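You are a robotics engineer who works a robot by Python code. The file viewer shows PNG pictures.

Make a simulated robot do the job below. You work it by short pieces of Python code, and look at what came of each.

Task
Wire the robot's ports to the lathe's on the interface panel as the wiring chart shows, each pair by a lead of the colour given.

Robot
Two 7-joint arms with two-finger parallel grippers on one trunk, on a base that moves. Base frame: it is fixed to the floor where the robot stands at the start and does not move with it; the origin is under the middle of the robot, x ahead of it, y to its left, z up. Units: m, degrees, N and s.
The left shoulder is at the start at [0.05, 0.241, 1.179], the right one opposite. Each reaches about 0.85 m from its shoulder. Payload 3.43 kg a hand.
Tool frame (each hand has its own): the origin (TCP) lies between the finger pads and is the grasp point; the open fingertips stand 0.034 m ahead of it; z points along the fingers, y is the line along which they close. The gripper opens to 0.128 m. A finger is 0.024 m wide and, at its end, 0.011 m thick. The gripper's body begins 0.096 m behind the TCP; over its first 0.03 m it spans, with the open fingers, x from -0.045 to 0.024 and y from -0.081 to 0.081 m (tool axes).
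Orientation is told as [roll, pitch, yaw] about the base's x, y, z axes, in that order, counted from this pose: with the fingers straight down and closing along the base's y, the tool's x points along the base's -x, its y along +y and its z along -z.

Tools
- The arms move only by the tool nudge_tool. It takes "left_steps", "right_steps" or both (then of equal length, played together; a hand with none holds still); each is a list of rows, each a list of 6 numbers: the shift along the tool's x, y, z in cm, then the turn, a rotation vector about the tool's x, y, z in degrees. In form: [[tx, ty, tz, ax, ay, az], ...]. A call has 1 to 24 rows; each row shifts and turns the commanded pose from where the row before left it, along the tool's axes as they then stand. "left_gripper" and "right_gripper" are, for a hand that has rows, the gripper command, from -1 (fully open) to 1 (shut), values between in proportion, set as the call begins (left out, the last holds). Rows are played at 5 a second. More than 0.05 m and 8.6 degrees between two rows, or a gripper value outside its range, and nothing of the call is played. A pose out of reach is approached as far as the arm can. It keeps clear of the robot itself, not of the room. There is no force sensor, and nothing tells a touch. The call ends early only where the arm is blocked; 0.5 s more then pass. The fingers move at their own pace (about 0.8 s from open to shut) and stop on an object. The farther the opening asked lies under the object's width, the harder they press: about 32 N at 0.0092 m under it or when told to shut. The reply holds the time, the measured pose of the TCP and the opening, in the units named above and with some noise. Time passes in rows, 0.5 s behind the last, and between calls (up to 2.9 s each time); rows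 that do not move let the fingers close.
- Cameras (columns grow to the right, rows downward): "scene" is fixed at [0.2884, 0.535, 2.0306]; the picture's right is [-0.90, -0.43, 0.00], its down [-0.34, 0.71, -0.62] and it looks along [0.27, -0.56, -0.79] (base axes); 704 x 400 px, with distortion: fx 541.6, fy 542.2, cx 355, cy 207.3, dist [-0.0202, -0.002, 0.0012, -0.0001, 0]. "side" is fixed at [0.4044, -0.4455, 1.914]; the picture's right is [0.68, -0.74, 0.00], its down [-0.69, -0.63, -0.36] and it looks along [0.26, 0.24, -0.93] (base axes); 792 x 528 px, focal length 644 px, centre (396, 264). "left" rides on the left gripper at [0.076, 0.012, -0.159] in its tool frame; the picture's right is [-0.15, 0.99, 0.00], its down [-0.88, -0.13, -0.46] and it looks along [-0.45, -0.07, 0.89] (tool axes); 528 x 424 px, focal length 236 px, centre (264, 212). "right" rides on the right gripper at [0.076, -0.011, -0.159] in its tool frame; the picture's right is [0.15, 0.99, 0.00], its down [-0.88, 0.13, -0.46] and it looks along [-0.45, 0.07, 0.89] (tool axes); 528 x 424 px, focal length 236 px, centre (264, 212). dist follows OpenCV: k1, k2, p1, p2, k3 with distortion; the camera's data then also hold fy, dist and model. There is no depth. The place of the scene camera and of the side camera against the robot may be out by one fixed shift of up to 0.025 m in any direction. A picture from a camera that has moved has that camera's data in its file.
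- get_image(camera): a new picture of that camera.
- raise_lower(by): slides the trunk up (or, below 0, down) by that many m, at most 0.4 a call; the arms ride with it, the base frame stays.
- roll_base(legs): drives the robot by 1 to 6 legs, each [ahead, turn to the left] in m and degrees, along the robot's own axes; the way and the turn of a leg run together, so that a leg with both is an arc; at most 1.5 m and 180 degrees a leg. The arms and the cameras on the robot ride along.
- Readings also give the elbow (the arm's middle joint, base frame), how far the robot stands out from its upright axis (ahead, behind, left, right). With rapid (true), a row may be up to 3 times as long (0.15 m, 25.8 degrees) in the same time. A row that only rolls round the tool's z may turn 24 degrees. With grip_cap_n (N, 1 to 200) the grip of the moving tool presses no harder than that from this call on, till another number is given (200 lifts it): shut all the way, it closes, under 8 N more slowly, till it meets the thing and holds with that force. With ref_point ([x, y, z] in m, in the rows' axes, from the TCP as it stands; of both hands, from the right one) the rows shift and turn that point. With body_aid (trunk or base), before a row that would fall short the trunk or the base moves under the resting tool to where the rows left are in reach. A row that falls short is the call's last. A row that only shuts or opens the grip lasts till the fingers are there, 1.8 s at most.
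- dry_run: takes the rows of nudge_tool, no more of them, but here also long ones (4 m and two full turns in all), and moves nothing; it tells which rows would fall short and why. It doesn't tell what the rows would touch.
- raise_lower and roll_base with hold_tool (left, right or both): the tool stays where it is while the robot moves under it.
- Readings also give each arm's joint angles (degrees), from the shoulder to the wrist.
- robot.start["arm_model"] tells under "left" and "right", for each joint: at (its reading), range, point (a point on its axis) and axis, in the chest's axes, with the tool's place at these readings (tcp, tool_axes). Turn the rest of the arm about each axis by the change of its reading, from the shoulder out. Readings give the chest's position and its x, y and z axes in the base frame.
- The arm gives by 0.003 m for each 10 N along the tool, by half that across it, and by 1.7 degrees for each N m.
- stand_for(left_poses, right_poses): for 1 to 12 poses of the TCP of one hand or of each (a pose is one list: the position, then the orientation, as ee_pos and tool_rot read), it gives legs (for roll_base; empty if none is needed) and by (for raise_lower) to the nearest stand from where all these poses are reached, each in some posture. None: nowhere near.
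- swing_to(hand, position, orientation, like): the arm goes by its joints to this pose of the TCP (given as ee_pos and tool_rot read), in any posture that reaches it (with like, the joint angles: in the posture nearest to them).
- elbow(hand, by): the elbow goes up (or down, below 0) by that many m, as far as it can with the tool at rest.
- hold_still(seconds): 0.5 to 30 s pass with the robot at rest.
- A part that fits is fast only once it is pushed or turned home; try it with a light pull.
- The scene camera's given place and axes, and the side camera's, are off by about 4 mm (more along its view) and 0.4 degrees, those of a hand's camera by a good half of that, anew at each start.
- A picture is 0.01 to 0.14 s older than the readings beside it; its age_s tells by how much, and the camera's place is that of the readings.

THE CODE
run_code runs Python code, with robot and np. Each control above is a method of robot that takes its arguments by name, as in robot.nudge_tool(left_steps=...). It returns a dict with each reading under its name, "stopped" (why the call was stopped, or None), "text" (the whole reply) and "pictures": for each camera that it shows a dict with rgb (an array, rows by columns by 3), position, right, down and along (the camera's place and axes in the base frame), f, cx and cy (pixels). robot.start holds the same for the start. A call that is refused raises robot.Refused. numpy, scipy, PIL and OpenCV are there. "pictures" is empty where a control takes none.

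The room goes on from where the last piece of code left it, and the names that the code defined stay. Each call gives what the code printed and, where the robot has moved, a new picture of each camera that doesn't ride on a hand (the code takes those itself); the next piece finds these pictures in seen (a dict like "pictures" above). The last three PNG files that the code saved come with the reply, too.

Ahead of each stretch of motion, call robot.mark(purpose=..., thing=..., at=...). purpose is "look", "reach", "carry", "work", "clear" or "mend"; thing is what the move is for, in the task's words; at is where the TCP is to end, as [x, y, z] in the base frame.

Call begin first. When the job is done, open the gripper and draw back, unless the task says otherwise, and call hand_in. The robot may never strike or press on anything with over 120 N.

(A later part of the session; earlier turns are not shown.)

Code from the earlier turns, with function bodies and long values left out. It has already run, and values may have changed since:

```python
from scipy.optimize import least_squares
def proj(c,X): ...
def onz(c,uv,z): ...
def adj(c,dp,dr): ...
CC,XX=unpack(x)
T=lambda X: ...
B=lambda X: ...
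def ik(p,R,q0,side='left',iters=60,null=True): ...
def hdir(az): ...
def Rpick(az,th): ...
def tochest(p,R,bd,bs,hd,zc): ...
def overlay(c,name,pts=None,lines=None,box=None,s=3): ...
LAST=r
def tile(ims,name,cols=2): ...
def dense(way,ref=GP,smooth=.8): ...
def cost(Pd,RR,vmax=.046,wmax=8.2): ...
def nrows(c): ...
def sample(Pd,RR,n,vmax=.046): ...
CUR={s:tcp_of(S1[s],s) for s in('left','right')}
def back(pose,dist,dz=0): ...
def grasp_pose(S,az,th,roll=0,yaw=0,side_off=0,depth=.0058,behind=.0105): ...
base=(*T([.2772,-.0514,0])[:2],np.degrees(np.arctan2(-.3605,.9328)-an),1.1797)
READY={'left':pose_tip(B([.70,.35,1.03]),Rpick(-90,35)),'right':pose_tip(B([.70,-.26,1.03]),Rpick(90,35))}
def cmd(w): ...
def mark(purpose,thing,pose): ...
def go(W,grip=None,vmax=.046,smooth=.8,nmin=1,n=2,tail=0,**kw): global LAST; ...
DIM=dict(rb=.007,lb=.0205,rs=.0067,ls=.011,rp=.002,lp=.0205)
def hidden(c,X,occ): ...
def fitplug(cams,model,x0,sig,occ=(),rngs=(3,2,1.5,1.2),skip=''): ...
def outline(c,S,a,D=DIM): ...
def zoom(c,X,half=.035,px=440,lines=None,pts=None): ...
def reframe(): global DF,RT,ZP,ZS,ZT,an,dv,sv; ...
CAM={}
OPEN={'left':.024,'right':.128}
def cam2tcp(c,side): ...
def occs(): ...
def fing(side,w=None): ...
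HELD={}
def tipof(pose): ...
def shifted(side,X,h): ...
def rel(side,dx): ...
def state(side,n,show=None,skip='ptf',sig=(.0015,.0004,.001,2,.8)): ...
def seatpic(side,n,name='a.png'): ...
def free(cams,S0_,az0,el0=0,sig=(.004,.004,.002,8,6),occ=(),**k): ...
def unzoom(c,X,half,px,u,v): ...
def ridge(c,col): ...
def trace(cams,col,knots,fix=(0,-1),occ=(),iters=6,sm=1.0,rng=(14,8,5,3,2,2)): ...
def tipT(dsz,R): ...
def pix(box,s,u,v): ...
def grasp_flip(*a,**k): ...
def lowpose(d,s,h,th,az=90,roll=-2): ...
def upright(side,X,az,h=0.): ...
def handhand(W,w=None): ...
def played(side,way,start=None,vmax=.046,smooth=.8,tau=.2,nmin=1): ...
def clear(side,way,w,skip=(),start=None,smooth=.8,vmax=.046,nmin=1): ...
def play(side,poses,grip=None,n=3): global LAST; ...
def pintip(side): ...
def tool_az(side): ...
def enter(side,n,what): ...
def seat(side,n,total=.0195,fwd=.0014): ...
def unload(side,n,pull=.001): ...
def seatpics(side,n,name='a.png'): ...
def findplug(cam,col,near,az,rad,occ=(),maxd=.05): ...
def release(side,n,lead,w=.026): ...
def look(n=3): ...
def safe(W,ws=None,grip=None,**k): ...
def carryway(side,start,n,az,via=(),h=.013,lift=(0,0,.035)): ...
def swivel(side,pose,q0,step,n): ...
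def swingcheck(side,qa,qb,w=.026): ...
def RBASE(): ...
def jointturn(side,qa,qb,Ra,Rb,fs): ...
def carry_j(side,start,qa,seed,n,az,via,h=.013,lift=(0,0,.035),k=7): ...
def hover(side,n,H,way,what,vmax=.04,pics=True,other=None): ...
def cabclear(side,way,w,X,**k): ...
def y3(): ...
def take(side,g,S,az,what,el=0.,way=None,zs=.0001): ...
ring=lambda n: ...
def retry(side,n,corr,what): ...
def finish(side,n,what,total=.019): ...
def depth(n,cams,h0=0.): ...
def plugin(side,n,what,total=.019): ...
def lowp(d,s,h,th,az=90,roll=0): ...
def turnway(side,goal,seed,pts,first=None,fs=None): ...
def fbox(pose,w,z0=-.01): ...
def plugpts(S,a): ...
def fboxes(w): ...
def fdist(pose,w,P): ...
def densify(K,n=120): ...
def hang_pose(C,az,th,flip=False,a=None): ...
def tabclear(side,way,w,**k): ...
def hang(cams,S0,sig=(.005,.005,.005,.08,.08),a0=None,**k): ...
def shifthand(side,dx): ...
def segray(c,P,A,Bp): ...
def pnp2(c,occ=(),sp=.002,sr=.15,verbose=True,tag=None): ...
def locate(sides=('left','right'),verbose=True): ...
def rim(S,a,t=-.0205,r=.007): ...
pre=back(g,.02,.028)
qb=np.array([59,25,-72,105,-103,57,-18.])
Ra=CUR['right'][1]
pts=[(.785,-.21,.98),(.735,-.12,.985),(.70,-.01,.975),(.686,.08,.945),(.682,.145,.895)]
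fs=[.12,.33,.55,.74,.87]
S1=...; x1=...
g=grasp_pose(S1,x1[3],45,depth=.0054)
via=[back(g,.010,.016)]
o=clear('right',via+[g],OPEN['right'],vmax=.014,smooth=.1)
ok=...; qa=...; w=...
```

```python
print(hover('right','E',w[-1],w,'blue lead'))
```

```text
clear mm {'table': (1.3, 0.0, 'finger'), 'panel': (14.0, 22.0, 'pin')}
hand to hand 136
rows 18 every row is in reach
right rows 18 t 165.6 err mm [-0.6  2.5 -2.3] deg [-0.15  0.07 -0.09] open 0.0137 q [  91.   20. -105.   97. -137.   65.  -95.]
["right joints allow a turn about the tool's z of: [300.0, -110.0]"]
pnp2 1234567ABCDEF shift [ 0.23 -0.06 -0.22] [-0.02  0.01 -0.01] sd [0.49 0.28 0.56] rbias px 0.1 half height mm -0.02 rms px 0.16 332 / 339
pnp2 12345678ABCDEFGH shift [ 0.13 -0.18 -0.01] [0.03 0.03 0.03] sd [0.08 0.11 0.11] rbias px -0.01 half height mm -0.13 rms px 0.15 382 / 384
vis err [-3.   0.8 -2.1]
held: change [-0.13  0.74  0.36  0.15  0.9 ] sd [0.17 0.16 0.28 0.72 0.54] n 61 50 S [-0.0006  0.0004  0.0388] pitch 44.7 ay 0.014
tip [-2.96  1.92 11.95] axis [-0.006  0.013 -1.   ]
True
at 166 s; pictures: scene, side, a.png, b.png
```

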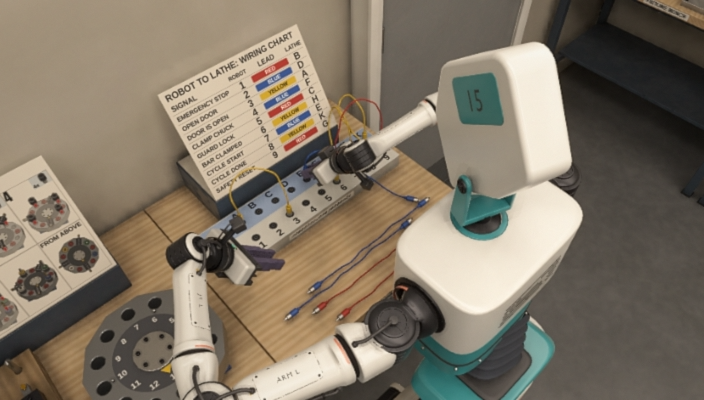

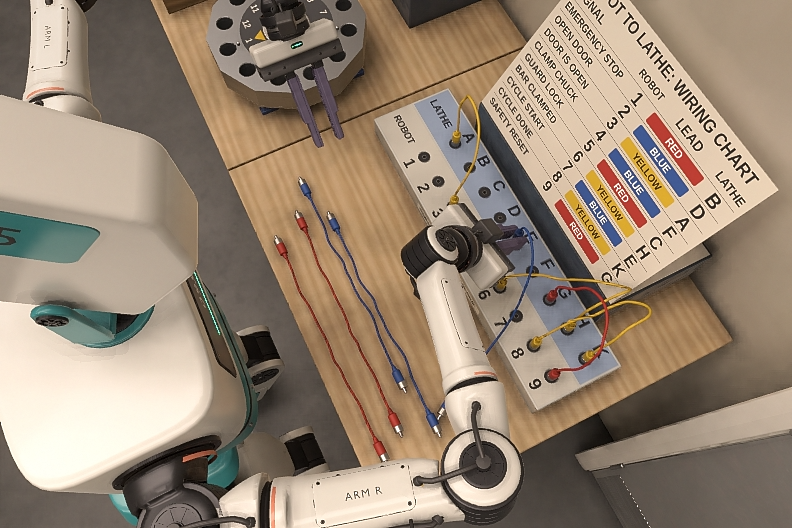

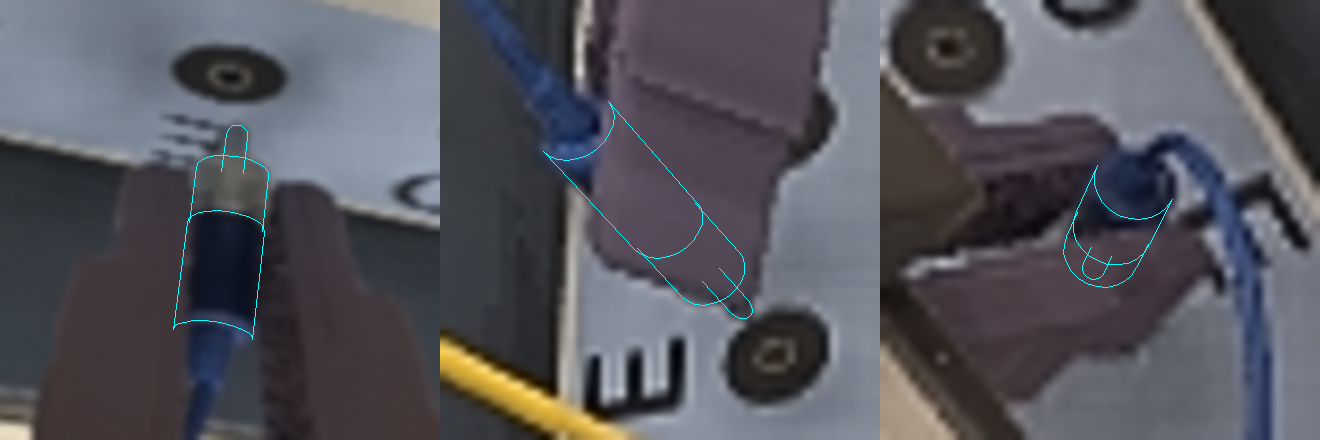

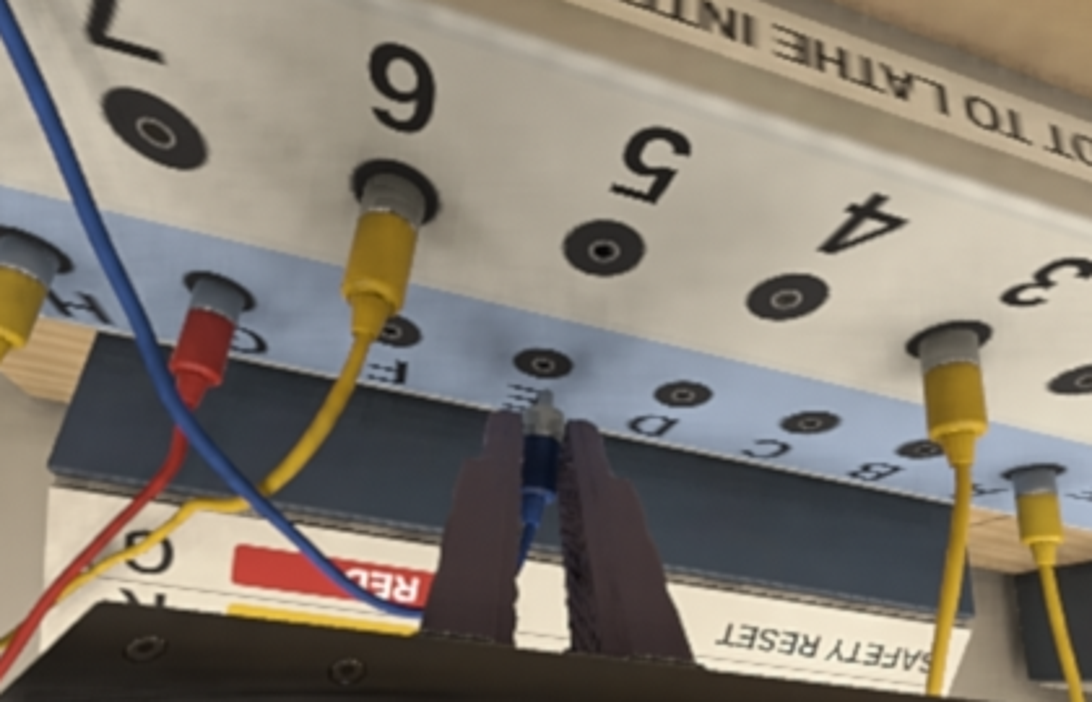

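```python
def sety(side,y,ay=.005):
    S_,a_=HELD[side]; tip_=S_+a_*DIM['lp']; tip_[1]=y; a_=a_.copy(); a_[1]=ay; a_/=np.linalg.norm(a_); HELD[side]=(tip_-a_*DIM['lp'],a_)
sety('right',.0005,.007)
print(plugin('right','E','blue lead')); depth('A',['right']); depth('3',['right']); depth('6',['right']); depth('G',['right'])
```

```text
lag mm [-0.1 -0.1  2. ] deg [ 0.11 -0.21 -0.07] tip by hand pose [ 0.07 -0.09 -1.87]
held: change [ 0.1  -0.2   0.25 -0.92 -0.29] sd [0.17 0.17 0.24 1.16 0.58] n 46 41 S [-0.0008  0.0001  0.0392] pitch 45.6 ay 0.002
pin tip - port E [ 0.85 -0.34 -1.96] axis [ 0.015  0.005 -1.   ]
lag mm [-1.8  0.1  9.4] deg [ 0.12 -0.8  -0.14] tip by hand pose [ 0.27  0.28 -9.2 ]
held: change [-0.21  0.2  -0.2   0.23  0.22] sd [0.19 0.19 0.24 0.91 0.57] n 41 38 S [-0.0005  0.0006  0.0385] pitch 44.5 ay 0.011
pin tip - port E [-0.1   0.55 -8.99] axis [ 0.005  0.011 -1.   ]
gap under sleeve E [('right', 0.38, 0.19, 12, 8)]
after pull: lag mm [ 0.   0.3 -1.1] deg [ 0.07 -0.18 -0.07]
held: change [-0.05  0.22 -0.05  0.03  0.43] sd [0.2  0.17 0.24 0.9  0.52] n 43 40 S [-0.0005  0.0009  0.0384] pitch 44.4 ay 0.018
pin tip - port E [-0.33  1.   -8.91] axis [-0.008  0.017 -1.   ]
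gap under sleeve E [('right', 0.54, 0.19, 12, 8)]
True
gap under sleeve A [('right', 1.16, 0.15, 27, 23)]
gap under sleeve 3 [('right', 0.55, 0.14, 26, 20)]
gap under sleeve 6 [('right', 0.64, 0.19, 25, 19)]
gap under sleeve G [('right', 0.53, 0.13, 27, 21)]
at 169 s; pictures: scene, side, a.png
```

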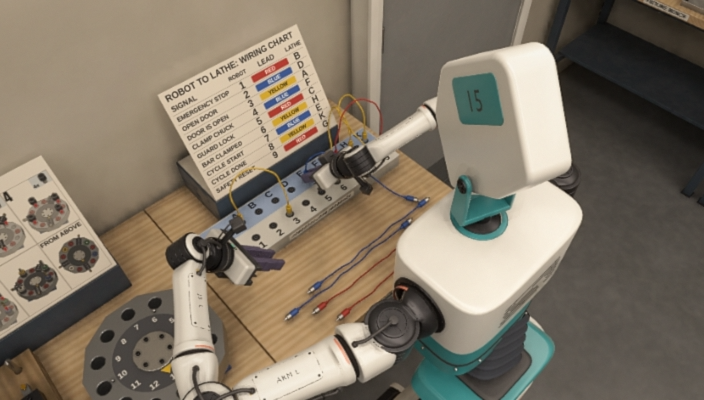

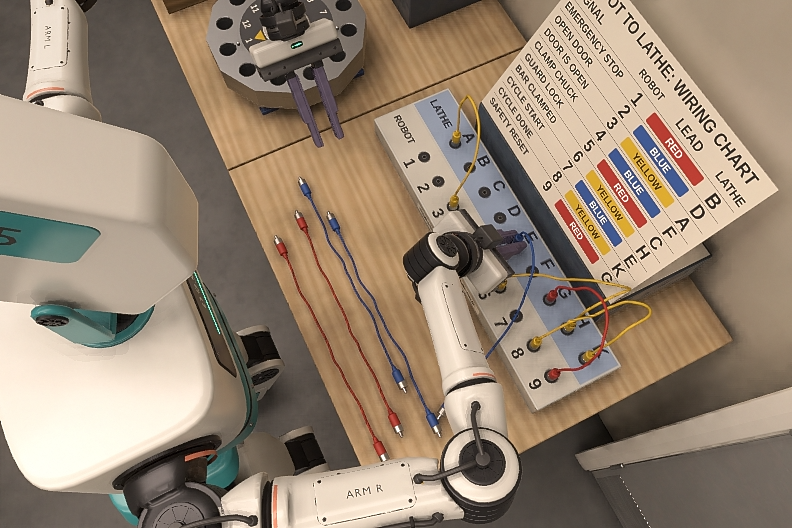

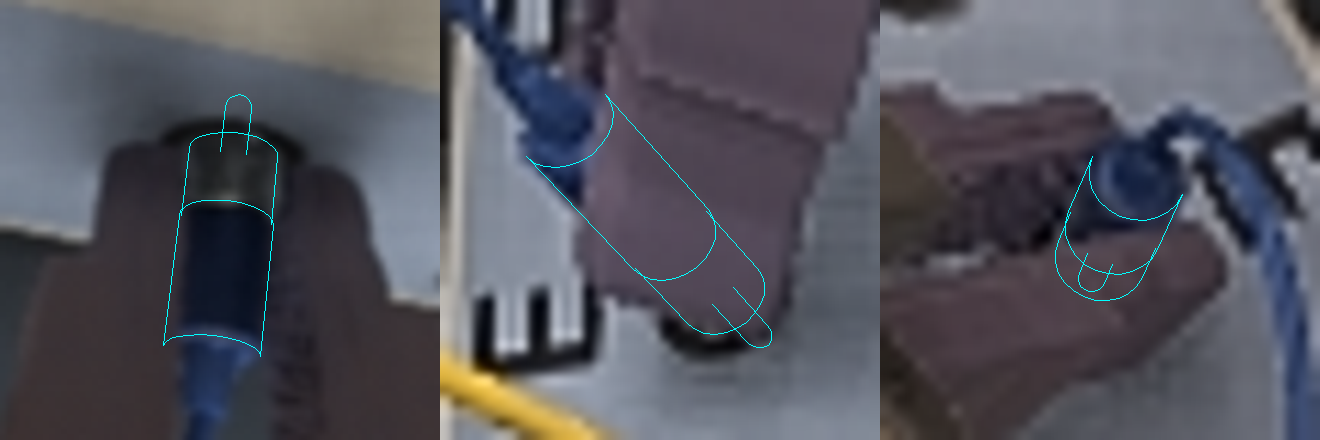

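```python
release('right','E','B1',w=.026); depth('E',['right']); look(8)
c=CAM['scene']; Xg=onz(c,np.array([409.5,198.5]),ZP); Xp=onz(c,np.array([424,202.5]),ZP); d_=T(Xp-Xg); az0=np.degrees(np.arctan2(d_[1],d_[0])); print(T(Xg),az0)
S1,a1,x1=free([CAM['scene']],Xg+hdir(az0)*.0105,az0,0,sig=(.004,.004,.0002,10,1),occ=occs())
XB=trace([CAM['side'],CAM['right'],CAM['scene']],'b',[T(XX['E'])+[0,0,.052],[.895,.01,.97],[.86,-.035,.98],[.80,-.075,.94],[.74,-.11,.885],T(S1-a1*.03)],occ=occs()); print(np.round(XB[::7],3))
tile([zoom(CAM[k],B([.76,-.08,.88]),.18,660,lines=[list(B(XB))]+outline(CAM[k],S1,a1)) for k in('side','scene')],'a.png',2)
```

```text
t 169.5 open 0.0258 None
gap under sleeve E [('right', 0.58, 0.18, 27, 26)]
[ 0.6777 -0.157   0.8462] -152.9812520070725
plug [   0.6696   -0.1643    0.8462 -149.7303   -0.1313] n 42 39 sd [0.0004 0.0004 0.0002 2.012  0.9871]
length 0.337 seen [23, 25, 20]
[[ 0.905  0.026  0.935]
 [ 0.904  0.014  0.955]
 [ 0.898 -0.006  0.968]
 [ 0.88  -0.028  0.97 ]
 [ 0.847 -0.047  0.961]
 [ 0.81  -0.063  0.943]
 [ 0.78  -0.076  0.922]
 [ 0.758 -0.089  0.899]
 [ 0.739 -0.104  0.877]
 [ 0.718 -0.125  0.858]]
at 170 s; pictures: scene, side, a.png
```

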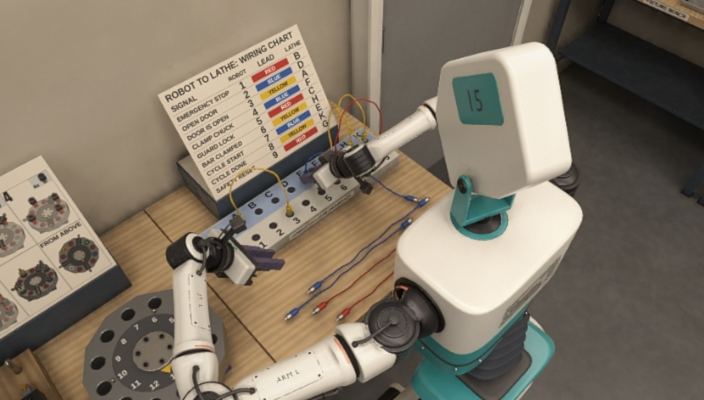

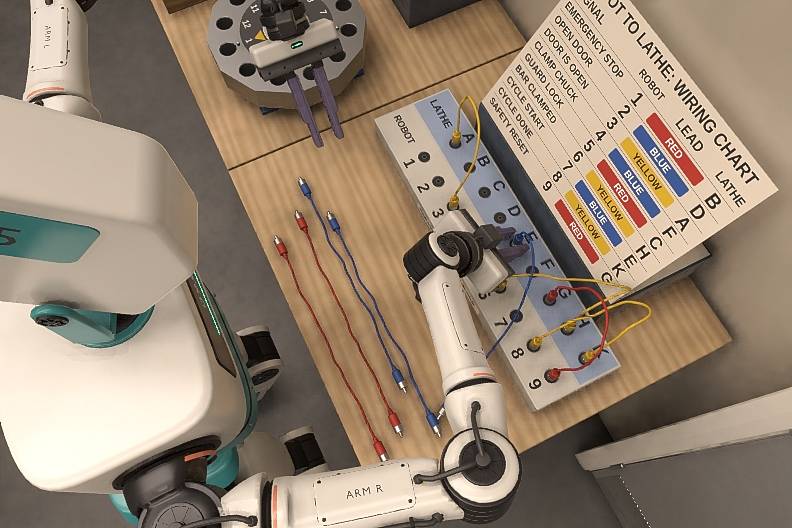

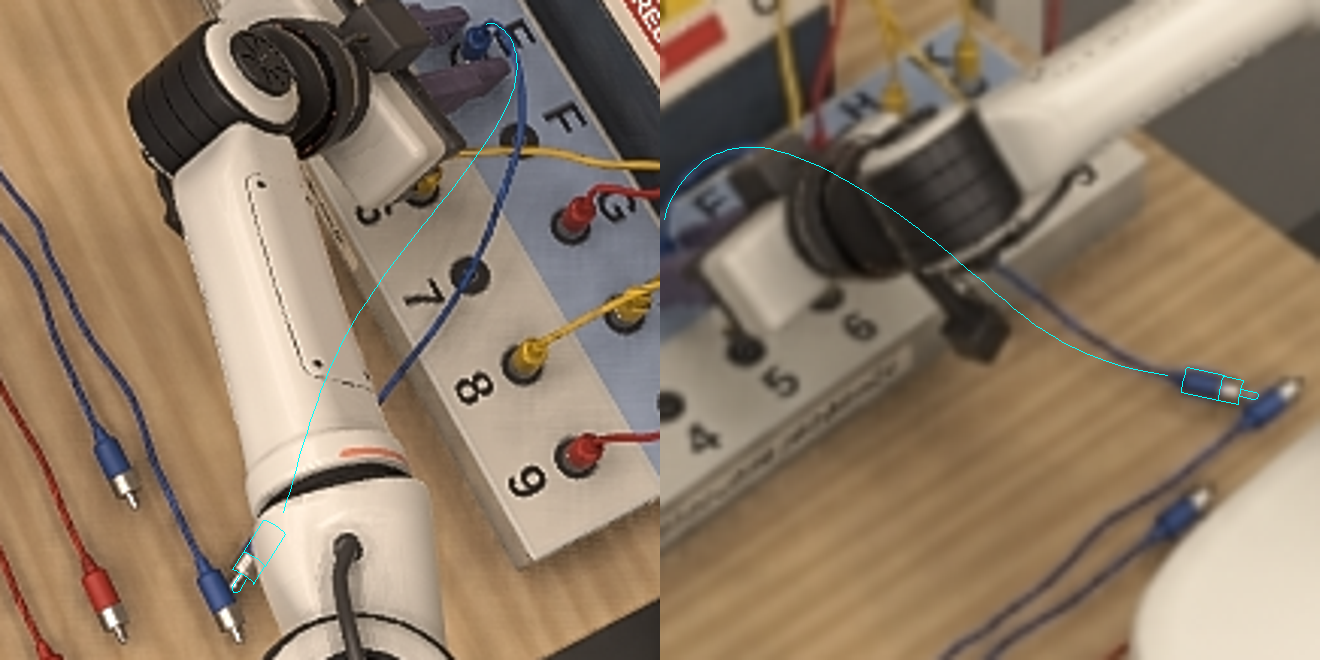

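```python
XB=trace([CAM['side'],CAM['right'],CAM['scene']],'b',[T(XX['E'])+[0,0,.052],[.90,.0,.965],[.87,-.05,.97],[.815,-.09,.935],[.75,-.12,.88],T(S1-a1*.03)],occ=occs()); print(np.round(XB[::7],3))
g=grasp_pose(S1,x1[3],42,yaw=22,depth=.0054); pre=back(g,.018,.03)
wl=turnway('left',pre,np.array([75,10,-85,70,-75,70,-60.]),[(.675,.17,.995),(.67,.04,.985),(.675,-.08,.95)],fs=[.25,.55,.85])
wr=turnway('right',READY['right'],np.array([80,70,-80,105,-60,70,-60.]),[(.82,-.0,1.01),(.76,-.09,1.04),(.72,-.19,1.04)],first=back(CUR['right'],.055,.012),fs=[.12,.42,.75])
W={'left':wl,'right':wr}; ok=safe(W,ws={'left':.033,'right':.026}); cabclear('right',wr,.026,XB); cabclear('left',wl+[g],.033,XB)
B2P=plugpts(B([.6439,-.1805,ZP]),hdir(-89)); print('finger to B2R',fdist(g,.033,B2P),'own',fdist(g,.033,plugpts(S1,a1)))
```

```text
length 0.339 seen [60, 44, 20]
[[ 0.905  0.026  0.935]
 [ 0.902  0.008  0.961]
 [ 0.895 -0.016  0.966]
 [ 0.884 -0.039  0.961]
 [ 0.868 -0.058  0.953]
 [ 0.851 -0.074  0.942]
 [ 0.836 -0.086  0.926]
 [ 0.818 -0.098  0.906]
 [ 0.792 -0.111  0.884]
 [ 0.749 -0.128  0.862]]
left target joints [ 75.  -7. -81.  53. -69.  75. -74.] 0.0
right target joints [ 88.  77. -75.  95. -56.  91. -68.] 0.0
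clear mm {}
clear mm {'panel': (6.9, 0.0, 'finger'), 'plug6': (17.9, 0.0, 'finger'), 'plugE': (5.5, 1.0, 'finger')}
hand to hand 64
rows 18 every row is in reach
cable clear [ 21  20  25  44  66  81  91 100 108 115 122 130 138 148 159 170 181 193 203 212]
cable clear [327 307 288 271 256 242 231 221 209 192 174 153 134 114  94  73  54  37  21  13]
finger to B2R 0.004947535396446448 own 0.005139020908089836
at 170 s; pictures: scene, side
```

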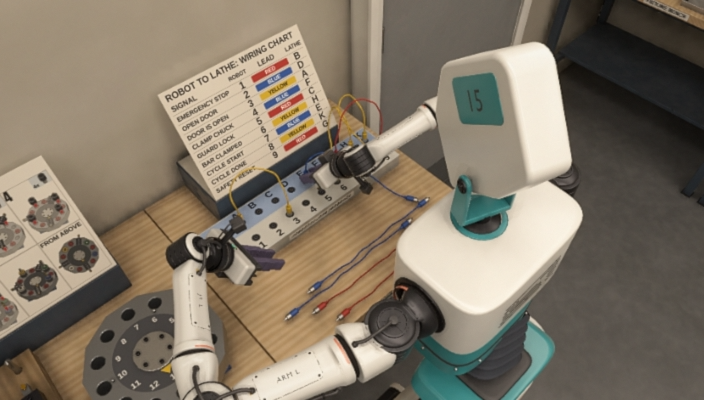

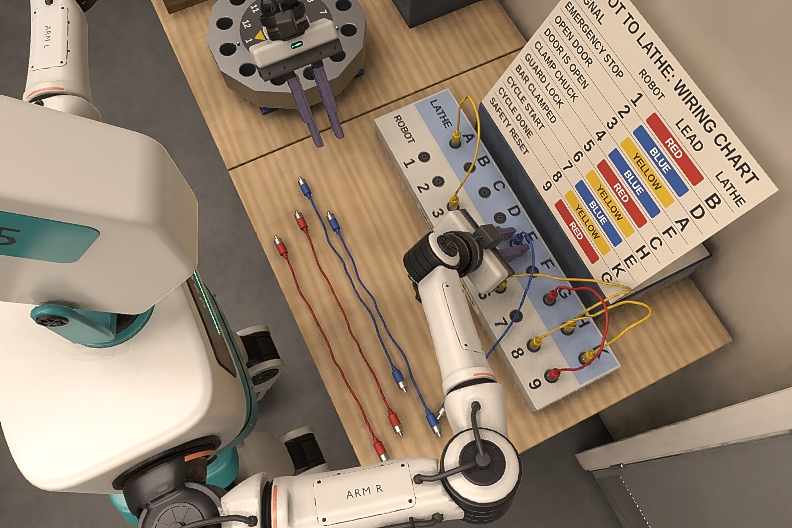

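```python
DELAY={}
def mkpaths(W,vmax=.046,smooth=.8,nmin=1):
    D={s:dense([CUR[s]]+list(w),smooth=smooth) for s,w in W.items()}
    n=max([nrows(cost(*d,vmax)[-1])+DELAY.get(s,0) for s,d in D.items()]+[nmin]); out={}
    for s,d in D.items():
        if len(D)==1 or not DELAY: out[s]=sample(*d,n,vmax); continue
        k=DELAY.get(s,0); m=n-k if k else max(nrows(cost(*d,vmax)[-1]),n-max(DELAY.values())); ps=sample(*d,m,vmax); out[s]=[ps[0]]*k+list(ps)+[ps[-1]]*(n-k-m)
    return out
READY['right']=tipT([.69,-.30,.995],Rpick(80,38))
wr=turnway('right',READY['right'],np.array([80,70,-80,105,-60,70,-60.]),[(.82,-.0,1.01),(.76,-.10,1.03),(.715,-.21,1.02)],first=back(CUR['right'],.055,.012),fs=[.12,.42,.75])
W={'left':wl,'right':wr}; DELAY={'left':5}; ok=safe(W,ws={'left':.033,'right':.026})
if ok:
    mark('reach','blue lead',g); r=go(W,grip={'left':.033},n=3); OPEN['left']=r['left_opening']; locate(); look()
    S1,a1,x1=free([CAM['left'],CAM['side']],S1,x1[3],0,sig=(.003,.003,.0003,5,2),occ=occs())
    overlay(CAM['left'],'a.png',None,outline(CAM['left'],S1,a1)+fing('left'),None,2)
DELAY={}
```

```text
right target joints [ 82.  87. -77.  97. -54.  82. -71.] 0.0
clear mm {}
clear mm {'panel': (6.9, 0.0, 'finger'), 'plug6': (17.9, 0.0, 'finger'), 'plugE': (5.5, 1.0, 'finger')}
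hand to hand 135
rows 19 every row is in reach
left rows 19 t 173.8 err mm [-2.7  0.8 -1.2] deg [ 0.01 -0.25 -0.17] open 0.0327 q [ 82.  -7. -95.  54. -53.  68. -78.]
right rows 19 t 173.8 err mm [4.2 0.7 0.9] deg [0.01 0.13 0.25] open 0.0258 q [ 84.  87. -78.  97. -54.  82. -71.]
["left joints allow a turn about the tool's z of: [100.0, -270.0]", "right joints allow a turn about the tool's z of: [240.0, -100.0]"]
pnp2: no sockets
pnp2 6789EFGHK shift [-0.73 -0.45  0.02] [ 0.07  0.01 -0.09] sd [0.46 0.48 0.64] rbias px -0.16 half height mm 0.04 rms px 0.12 200 / 206
plug [   0.6687   -0.1633    0.8463 -150.1596   -0.3559] n 84 73 sd [0.0002 0.0001 0.0003 0.4943 1.2552]
at 174 s; pictures: scene, side, a.png
```

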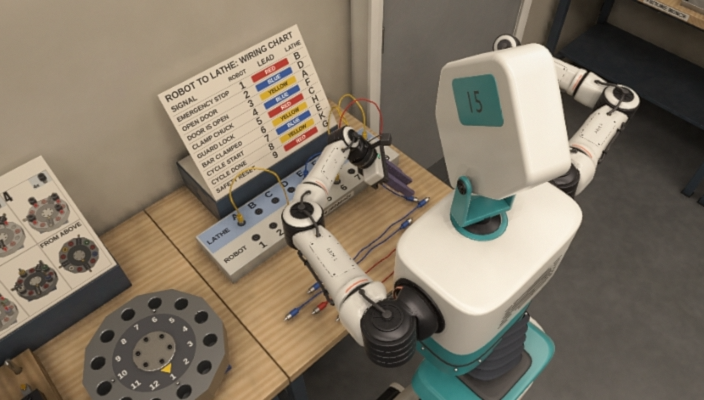

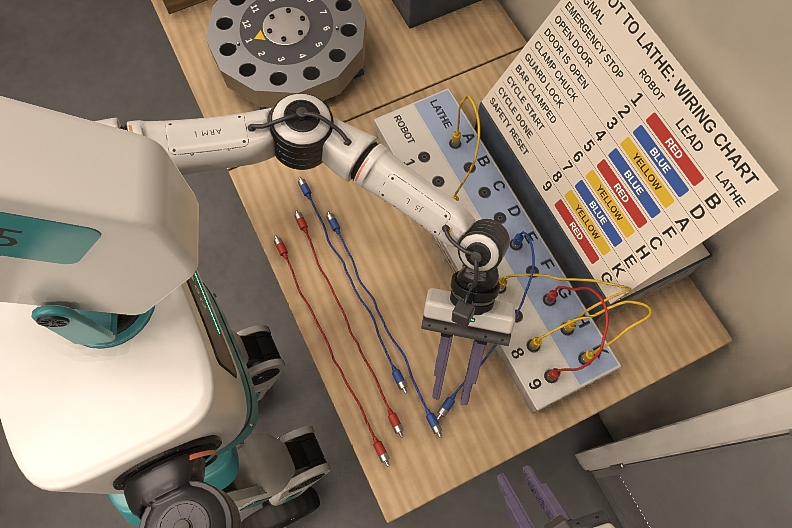

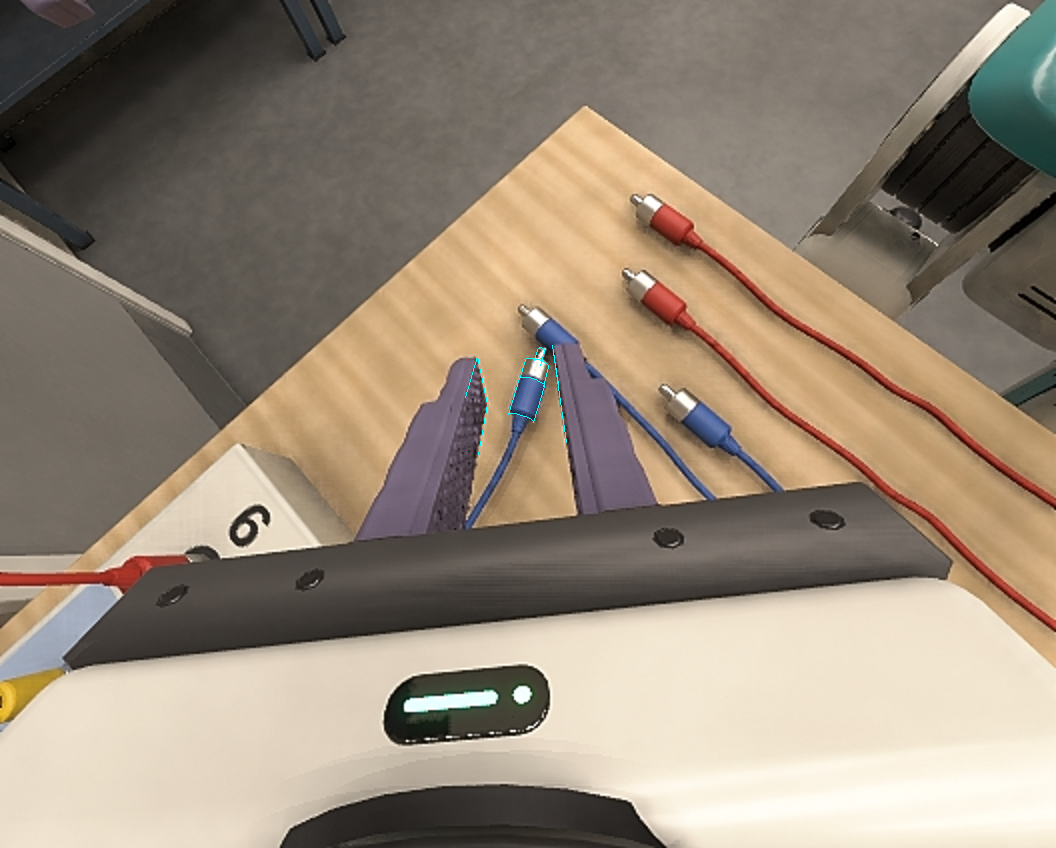

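```python
LY={n:(XX[n].copy(),90 if n[2]=='L' else -90) for n in('B2L','B2R','B3L','B3R','R1L','R1R','R2L','R2R')}; LY['B1R']=(S1,-150)
import io,contextlib
def quiet(f,*a,**k):
    with contextlib.redirect_stdout(io.StringIO()): return f(*a,**k)
def survey(ns=None):
    for n in ns or list(LY):
        S_,az=LY[n]; md=lambda x:(B([x[0],x[1],ZP]),hdir(x[2])); t=T(S_)
        x,o=fitplug([CAM['side'],CAM['scene']],md,[t[0],t[1],az],[.003,.003,5],occs())
        if o['n']>=40 and o['inl']>.75*o['n']: LY[n]=(md(x)[0],x[2]); print(n,np.round(x,4),o['n'],o['inl'],end=' | ')
    print()
def pnp3(side,skip=(),verbose=True):
    c=CAM[side]; h,w=c['rgb'].shape[:2]; obs=[]
    for n,(S_,az) in LY.items():
        uv=proj(c,S_)[0]
        if n in skip or not(15<uv[0]<w-15 and 15<uv[1]<h-15) or (S_-c['position'])@c['along']<.05 or hidden(c,S_,occs())[0]: continue
        md=lambda x:(B([x[0],x[1],ZP]),hdir(x[2])); t=T(S_); x,o=fitplug([c],md,[t[0],t[1],az],[.003,.003,3],occs())
        if o['n']>=28 and o['inl']>.72*o['n']: obs.append((n,proj(c,md(x)[0])[0]))
    if len(obs)<2: print('pnp3: too few'); return False
    X_=np.array([LY[n][0] for n,_ in obs]); U=np.array([u for _,u in obs])
    s=least_squares(lambda z:np.r_[((proj(adj(c,z[:3]*.002,np.radians(z[3:]*.15)),X_)-U)/.35).ravel(),z],np.zeros(6),loss='soft_l1',f_scale=2)
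    if verbose: print('pnp3',[n for n,_ in obs],'shift',np.round(T(s.x[:3])*2,2),np.round(T(s.x[3:])*.15,2),'rms',round(float(np.sqrt((s.fun[:-6]**2).mean())),2),'sd',np.round(np.sqrt(np.diag(np.linalg.pinv(s.jac.T@s.jac)))[:3]*2,2))
    ob=list(c.get('obs',[])); c=adj(c,s.x[:3]*.002,np.radians(s.x[3:]*.15)); c['obs']=ob+[(n,u,None) for n,u in obs]; CAM[side]=c; CUR[side]=cam2tcp(c,side); return True
look(6); survey(); pnp3('left')
S1,a1,x1=free([CAM['left']],S1,x1[3],0,sig=(.003,.003,.0001,5,.3),occ=occs())
```

```text
B2L [ 0.6438  0.2261 89.4253] 86 78 | B2R [  0.6439  -0.1803 -89.1911] 88 77 | B3L [ 0.6252  0.3141 89.4303] 87 83 | B3R [  0.6254  -0.0925 -88.2049] 86 79 | R1L [ 0.5922  0.2538 88.358 ] 88 87 | R1R [  0.5885  -0.153  -89.0123] 44 44 | R2L [ 0.5397  0.2237 91.5249] 66 59 | R2R [  0.5487  -0.1826 -87.1827] 63 53 | B1R [   0.6693   -0.1638 -150.2291] 78 74 | 
pnp3 ['B2R', 'B3R', 'R1R', 'R2R', 'B1R'] shift [1.87 0.54 1.18] [ 0.01 -0.02 -0.01] rms 0.34 sd [0.66 0.68 0.86]
plug [   0.6692   -0.1636    0.8463 -149.8245   -0.0052] n 44 42 sd [0.0002 0.0001 0.0001 0.5318 0.2981]
at 174 s; pictures: none, as the robot has not moved
```

```python
g=grasp_pose(S1,x1[3],42,yaw=21,depth=.0056); print('finger to B2R',fdist(g,.0327,B2P),'own',fdist(g,.0327,plugpts(S1,a1)))
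o=clear('left',[g],OPEN['left'],vmax=.014,smooth=.1)
if take('left',g,S1,x1[3],'blue lead'):
    LY.pop('B1R'); qa=np.array(LAST['left_joint angles'])
    for az in(-15,-25,-35):
        H=upright('left',XX['7'],az,.014); print(az,np.round(ik(*tochest(*H,*base),np.array([100,-5,-115,82,-128,50,-95.]),'left',null=False)[0]))
    w=carry_j('left',CUR['left'],qa,np.array([100,-5,-115,82,-128,50,-95.]),'7',-25,via=[(.70,-.14,.93),(.75,-.105,.965),(.80,-.08,.965)],h=.014,lift=(.004,.004,.035),k=7)
    for p in w: print(np.round(T(tipof(p)),3),'z',np.round(T(p[1][:,2]),2),'pin',np.round(T(p[1]@HELD['left'][1]),2))
    ok=safe({'left':w},vmax=.04)
```

```text
finger to B2R 0.005099534631595486 own 0.005204326338894862
clear mm {'table': (1.2, 9.0, 'finger')}
left rows 5 t 175.3 err mm [-0.9  0.4 -1.1] deg [0.04 0.45 0.36] open 0.0324 q [ 77. -10. -96.  48. -54.  68. -82.]
["left joints allow a turn about the tool's z of: [90.0, -270.0]"]
vis err [-0.9  0.4 -1.1] [0.04 0.45 0.36] 0
plug [   0.6688   -0.1643    0.8463 -151.0664   -0.0674] n 44 39 sd [0.0001 0.0001 0.0001 0.5006 0.2984]
plug in tool [0.0002 0.0036 0.037 ] depth mm 5.6
t 176.0 open 0.0136 None
held: change [ 1.85 -0.06 -0.12 -0.21  0.15] sd [0.21 0.2  0.39 0.62 0.41] n 28 21 S [ 0.0022 -0.      0.0387] pitch 42.3 ay 0.003
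-15 [ 100.   -6. -114.   89. -132.   63.  -80.]
-25 [ 101.   -1. -116.   93. -134.   54.  -86.]
-35 [ 102.    4. -117.   94. -134.   43.  -95.]
target joints [ 101.   -1. -116.   93. -134.   54.  -86.] 0.0
[ 0.677 -0.161  0.883] z [-0.4  -0.5  -0.76] pin [-0.64 -0.77 -0.04]
[ 0.692 -0.148  0.913] z [-0.23 -0.37 -0.9 ] pin [-0.69 -0.66 -0.29]
[ 0.711 -0.132  0.938] z [-0.03 -0.27 -0.96] pin [-0.67 -0.52 -0.53]
[ 0.736 -0.114  0.956] z [ 0.18 -0.21 -0.96] pin [-0.58 -0.37 -0.73]
[ 0.765 -0.098  0.965] z [ 0.38 -0.19 -0.91] pin [-0.43 -0.23 -0.87]
[ 0.797 -0.082  0.965] z [ 0.54 -0.22 -0.81] pin [-0.25 -0.11 -0.96]
[ 0.829 -0.079  0.951] z [ 0.65 -0.29 -0.7 ] pin [-0.05 -0.02 -1.  ]
[ 0.84  -0.084  0.923] z [ 0.67 -0.31 -0.67] pin [ 0.  0. -1.]
clear mm {'table': (1.2, 0.0, 'finger'), 'panel': (14.0, 20.0, 'pin')}
hand to hand 138
rows 16 every row is in reach
at 176 s; pictures: scene, side, a.png
```

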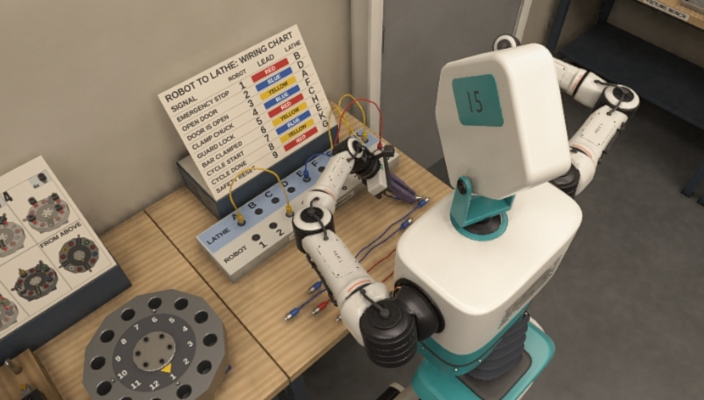

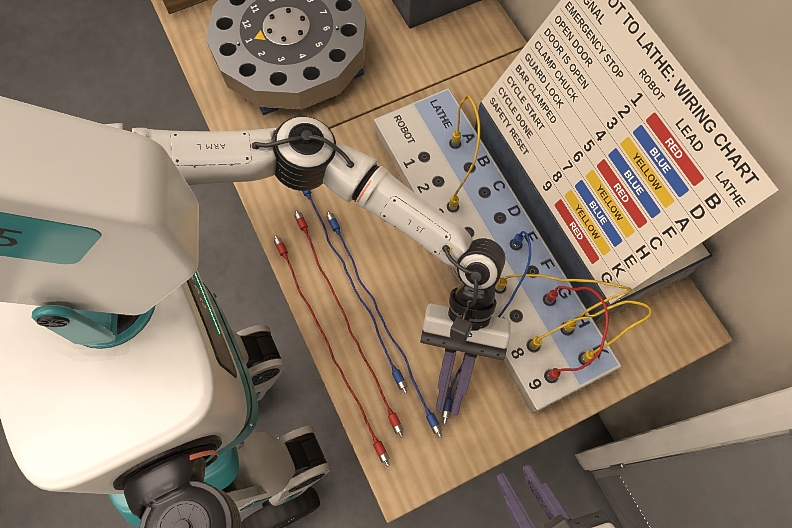

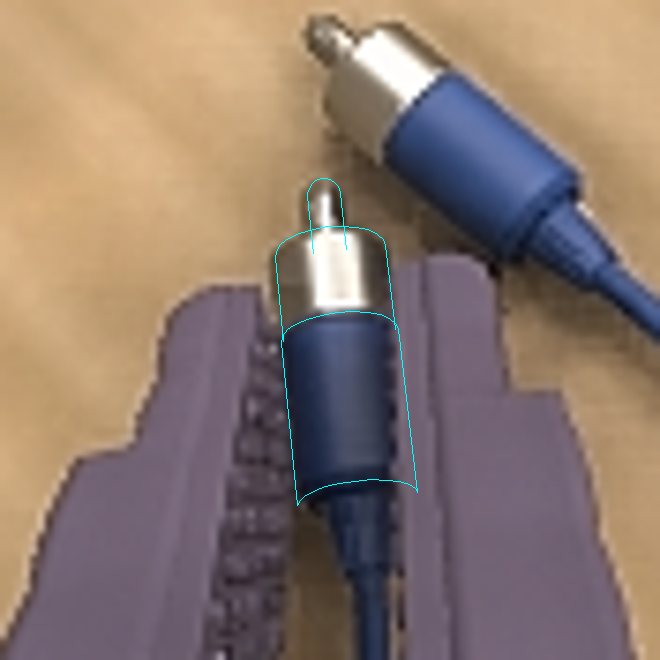

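```python
print(hover('left','7',w[-1],w,'blue lead'))
```

```text
clear mm {'table': (1.2, 0.0, 'finger'), 'panel': (14.0, 20.0, 'pin')}
hand to hand 138
rows 16 every row is in reach
left rows 16 t 179.8 err mm [ 0.2  0.4 -0.2] deg [-0.11  0.06  0.16] open 0.0135 q [ 109.   -6. -124.   93. -131.   47.  -78.]
["left joints allow a turn about the tool's z of: [50.0, -300.0]"]
pnp2 456789DEFG shift [-0.17 -0.15 -0.13] [-0.01 -0.05  0.05] sd [0.16 0.21 0.2 ] rbias px 0.15 half height mm -0.01 rms px 0.17 237 / 244
pnp2 789EFGHK shift [-0.02  0.37 -0.34] [ 0.01  0.   -0.04] sd [0.48 0.48 0.68] rbias px -0.17 half height mm 0.01 rms px 0.12 182 / 187
vis err [-1.7  1.1 -1.3]
held: change [ 0.11 -0.15  0.69 -0.2   0.33] sd [0.12 0.2  0.19 0.66 0.55] n 67 59 S [ 0.0018 -0.0001  0.0393] pitch 42.5 ay 0.008
tip [-0.97  0.73 12.56] axis [ 0.005  0.001 -1.   ]
True
at 180 s; pictures: scene, side, a.png, b.png
```

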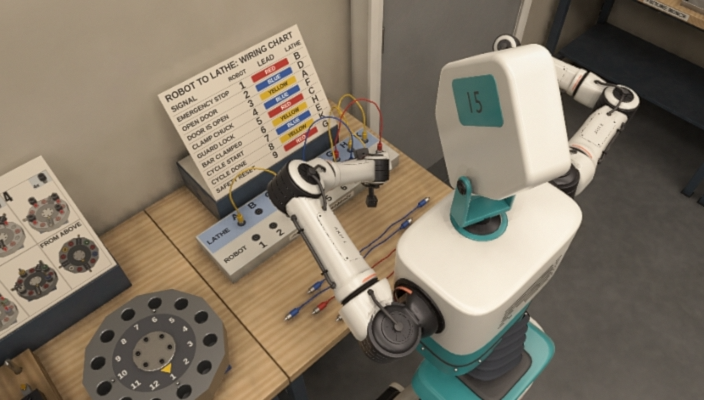

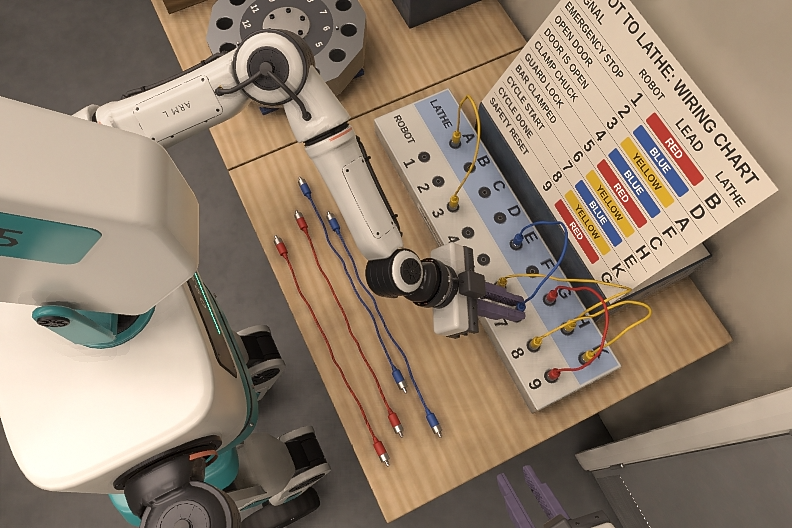

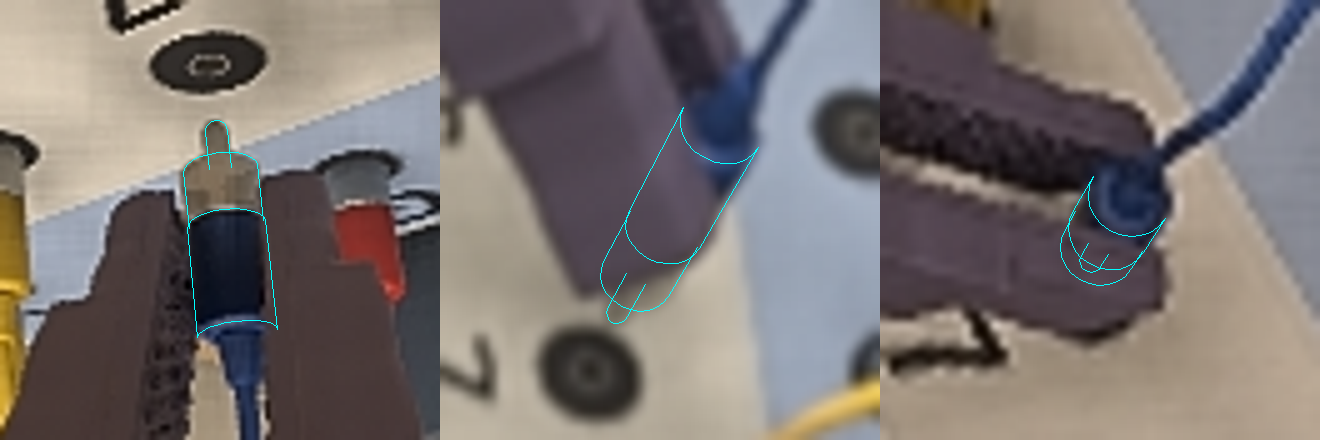

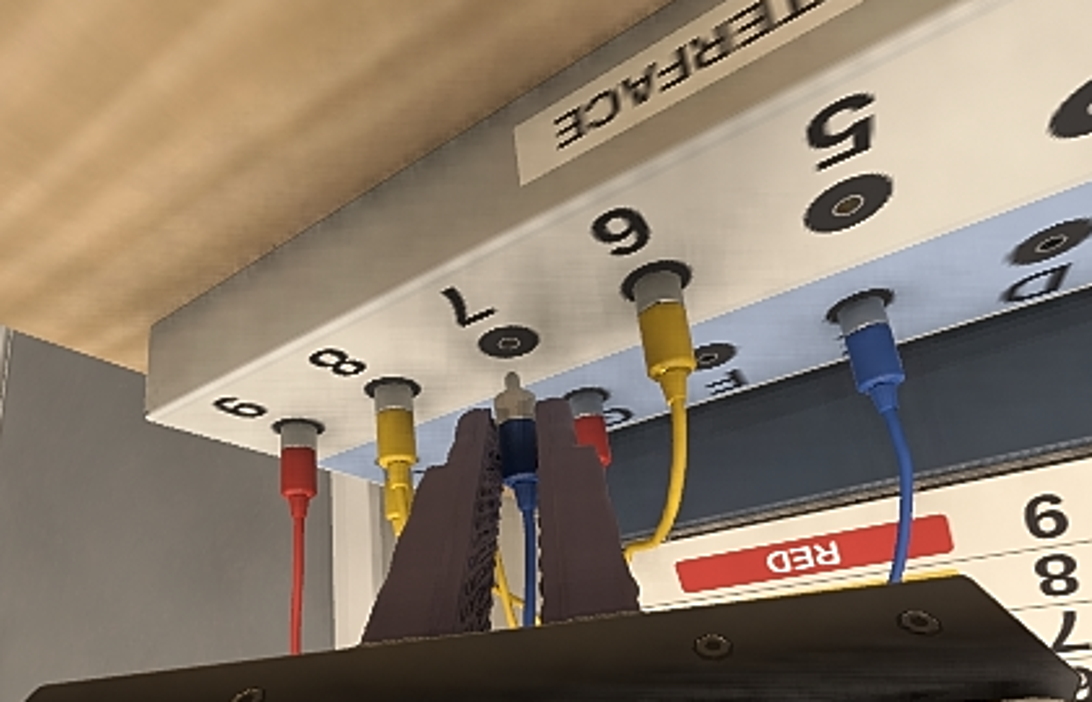

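```python
for n in('9','8','6','E'): depth(n,['left'])
print(plugin('left','7','blue lead'))
```

```text
gap under sleeve 9 [('left', 0.41, 0.21, 27, 23)]
gap under sleeve 8 [('left', 0.17, 0.16, 27, 23)]
gap under sleeve 6 [('left', 0.25, 0.17, 27, 21)]
gap under sleeve E [('left', 0.08, 0.2, 25, 22)]
lag mm [0.2 0.1 2. ] deg [ 0.1  -0.27  0.13] tip by hand pose [ 0.44  0.28 -1.86]
held: change [-0.22 -0.12 -0.45  0.47 -0.39] sd [0.14 0.21 0.22 1.04 0.64] n 46 45 S [ 0.002  -0.0003  0.0388] pitch 42.0 ay 0.002
pin tip - port 7 [-0.34  0.28 -1.65] axis [-0.001  0.    -1.   ]
lag mm [-1.5  0.6  8.9] deg [-0.22 -0.94  0.2 ] tip by hand pose [ 0.63 -0.07 -9.68]
held: change [-0.17 -0.14 -0.48  0.25 -0.09] sd [0.18 0.2  0.19 0.87 0.54] n 40 39 S [ 0.002  -0.0003  0.0388] pitch 42.2 ay 0.007
pin tip - port 7 [-0.01  0.02 -9.52] axis [ 0.017 -0.002 -1.   ]
gap under sleeve 7 [('left', -0.26, 0.19, 11, 10)]
after pull: lag mm [ 0.3 -0.3 -1. ] deg [ 0.14 -0.18  0.23]
held: change [ 0.   -0.13 -0.17  0.2  -0.18] sd [0.15 0.2  0.21 0.87 0.55] n 40 39 S [ 0.0022 -0.0004  0.0386] pitch 42.0 ay 0.004
pin tip - port 7 [-0.44 -0.08 -9.44] axis [-0.001  0.002 -1.   ]
gap under sleeve 7 [('left', -0.01, 0.17, 11, 10)]
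True
at 183 s; pictures: scene, side, a.png
```

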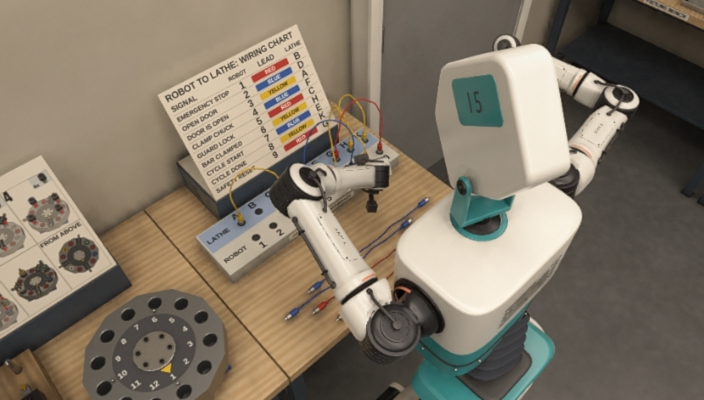

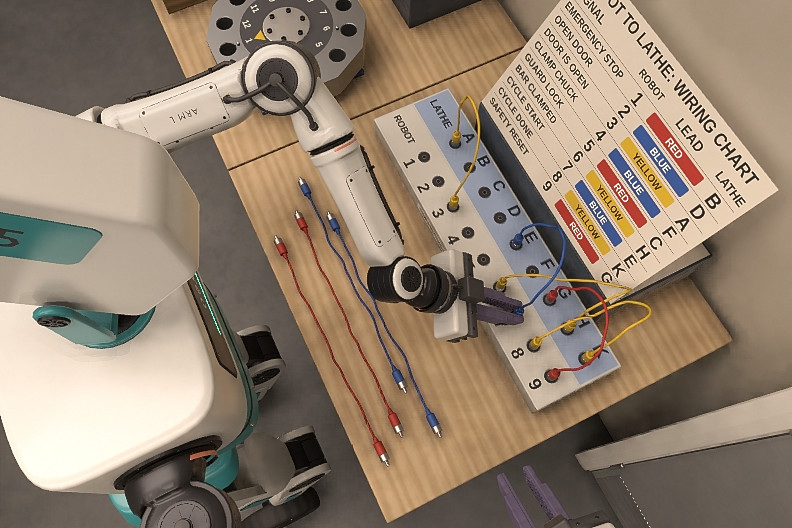

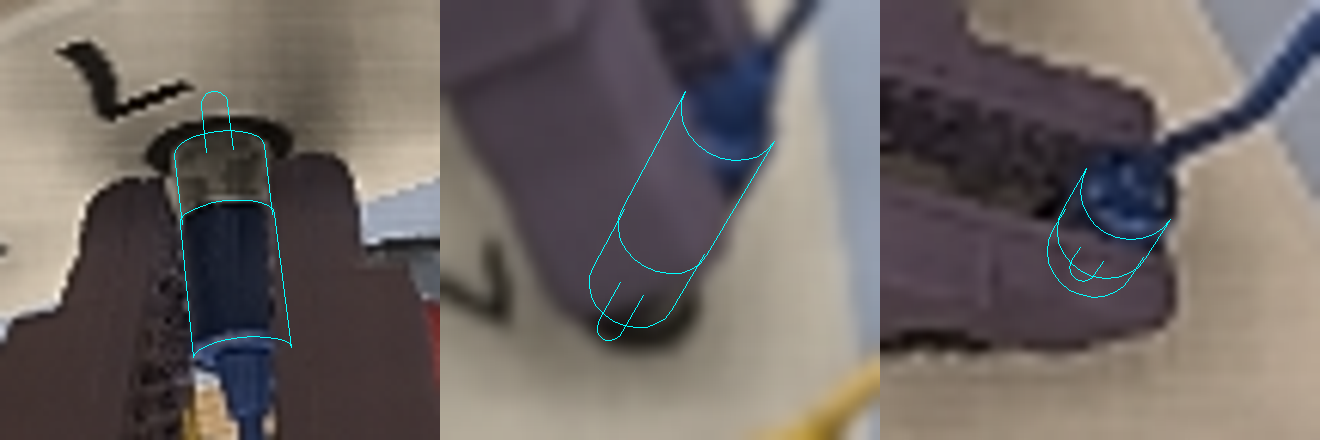

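```python
release('left','7','B1',w=.026); depth('7',['left'])
S1,az1=LY['B2R']; g=grasp_pose(S1,az1,45,depth=.0056); pre=back(g,.018,.028)
w=turnway('left',pre,np.array([81,4,-93,70,-72,44,-36.]),[(.75,-.08,.965),(.685,-.11,.945)],first=back(CUR['left'],.045,.008),fs=[.3,.72])
if safe({'left':w}):
    mark('reach','blue lead',g); r=go({'left':w},n=3); locate(); look(); survey(['B2R','B3R','R1R','R2R']); pnp3('left')
    S1,a1,x1=free([CAM['left']],S1,az1,0,sig=(.003,.003,.0001,5,.3),occ=occs())
    A6=trace([CAM['side'],CAM['scene'],CAM['right']],'y',[T(XX['6'])+[0,0,.052],[.86,-.036,.962],[.895,-.055,.975],[.93,-.09,1.0],[.96,-.13,1.03],[.95,-.145,1.015],[.92,-.143,.975],T(XX['H'])+[0,0,.052]],occ=occs()); print(np.round(A6[::7],3))
    A7=trace([CAM['side'],CAM['scene'],CAM['right']],'b',[T(XX['7'])+[0,0,.052],[.855,-.075,.98],[.885,-.05,1.035],[.92,-.01,1.05],[.93,.02,1.01],T(XX['E'])+[0,0,.052]],occ=occs()); print(np.round(A7[::7],3))
    tile([zoom(CAM[k],B([.9,-.04,.96]),.16,660,lines=[list(B(A6)),list(B(A7))]) for k in('side','scene','right')]+[zoom(CAM['left'],S1,.08,660,lines=outline(CAM['left'],S1,a1)+fing('left'))],'a.png',2)
```

```text
t 183.9 open 0.0258 None
gap under sleeve 7 [('left', 0.34, 0.19, 27, 24)]
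left target joints [  90.    7. -108.   99.  -99.   27.    8.] 0.0
clear mm {'panel': (8.1, 0.0, 'finger'), 'plug7': (4.7, 1.0, 'finger')}
hand to hand 153
rows 19 every row is in reach
left rows 19 t 188.0 err mm [-0.1 -0.5 -0.3] deg [ 0.17  0.17 -0.05] open 0.0258 q [  82.    8. -100.   99. -103.   36.    5.]
["left joints allow a turn about the tool's z of: [180.0, -200.0]"]
pnp2 89K shift [0.97 0.51 1.13] [-0.   -0.04  0.08] sd [0.5  0.47 0.66] rbias px 0.15 half height mm 0.23 rms px 0.14 54 / 55
pnp2 56789EFGHK shift [-0.42 -0.39  0.69] [-0.03 -0.   -0.02] sd [0.46 0.43 0.62] rbias px -0.18 half height mm 0.02 rms px 0.11 226 / 232
B2R [  0.6439  -0.1805 -88.5255] 51 50 | R1R [  0.5885  -0.153  -89.1237] 44 44 | R2R [  0.5488  -0.1827 -86.978 ] 62 52 | 
pnp3 ['B2R', 'R1R', 'R2R'] shift [ 0.37  0.32 -0.13] [ 0.01 -0.01 -0.02] rms 0.27 sd [0.7  0.71 1.07]
plug [  0.6439  -0.1805   0.8462 -88.7669  -0.0398] n 44 42 sd [0.0001 0.0002 0.0001 0.5968 0.2992]
length 0.396 seen [63, 39, 32]
[[ 0.841 -0.03   0.935]
 [ 0.882 -0.054  0.956]
 [ 0.909 -0.073  0.954]
 [ 0.906 -0.083  0.974]
 [ 0.89  -0.09   1.016]
 [ 0.902 -0.105  1.038]
 [ 0.94  -0.126  1.029]
 [ 0.975 -0.142  1.003]
 [ 0.966 -0.145  1.002]
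 [ 0.933 -0.141  0.991]]
length 0.389 seen [43, 41, 15]
[[ 0.844 -0.085  0.936]
 [ 0.845 -0.086  0.954]
 [ 0.858 -0.075  0.989]
 [ 0.876 -0.056  1.031]
 [ 0.893 -0.032  1.073]
 [ 0.905 -0.007  1.102]
 [ 0.913  0.012  1.099]
 [ 0.916  0.021  1.06 ]
 [ 0.916  0.025  1.005]
 [ 0.912  0.026  0.957]]
at 188 s; pictures: scene, side, a.png
```

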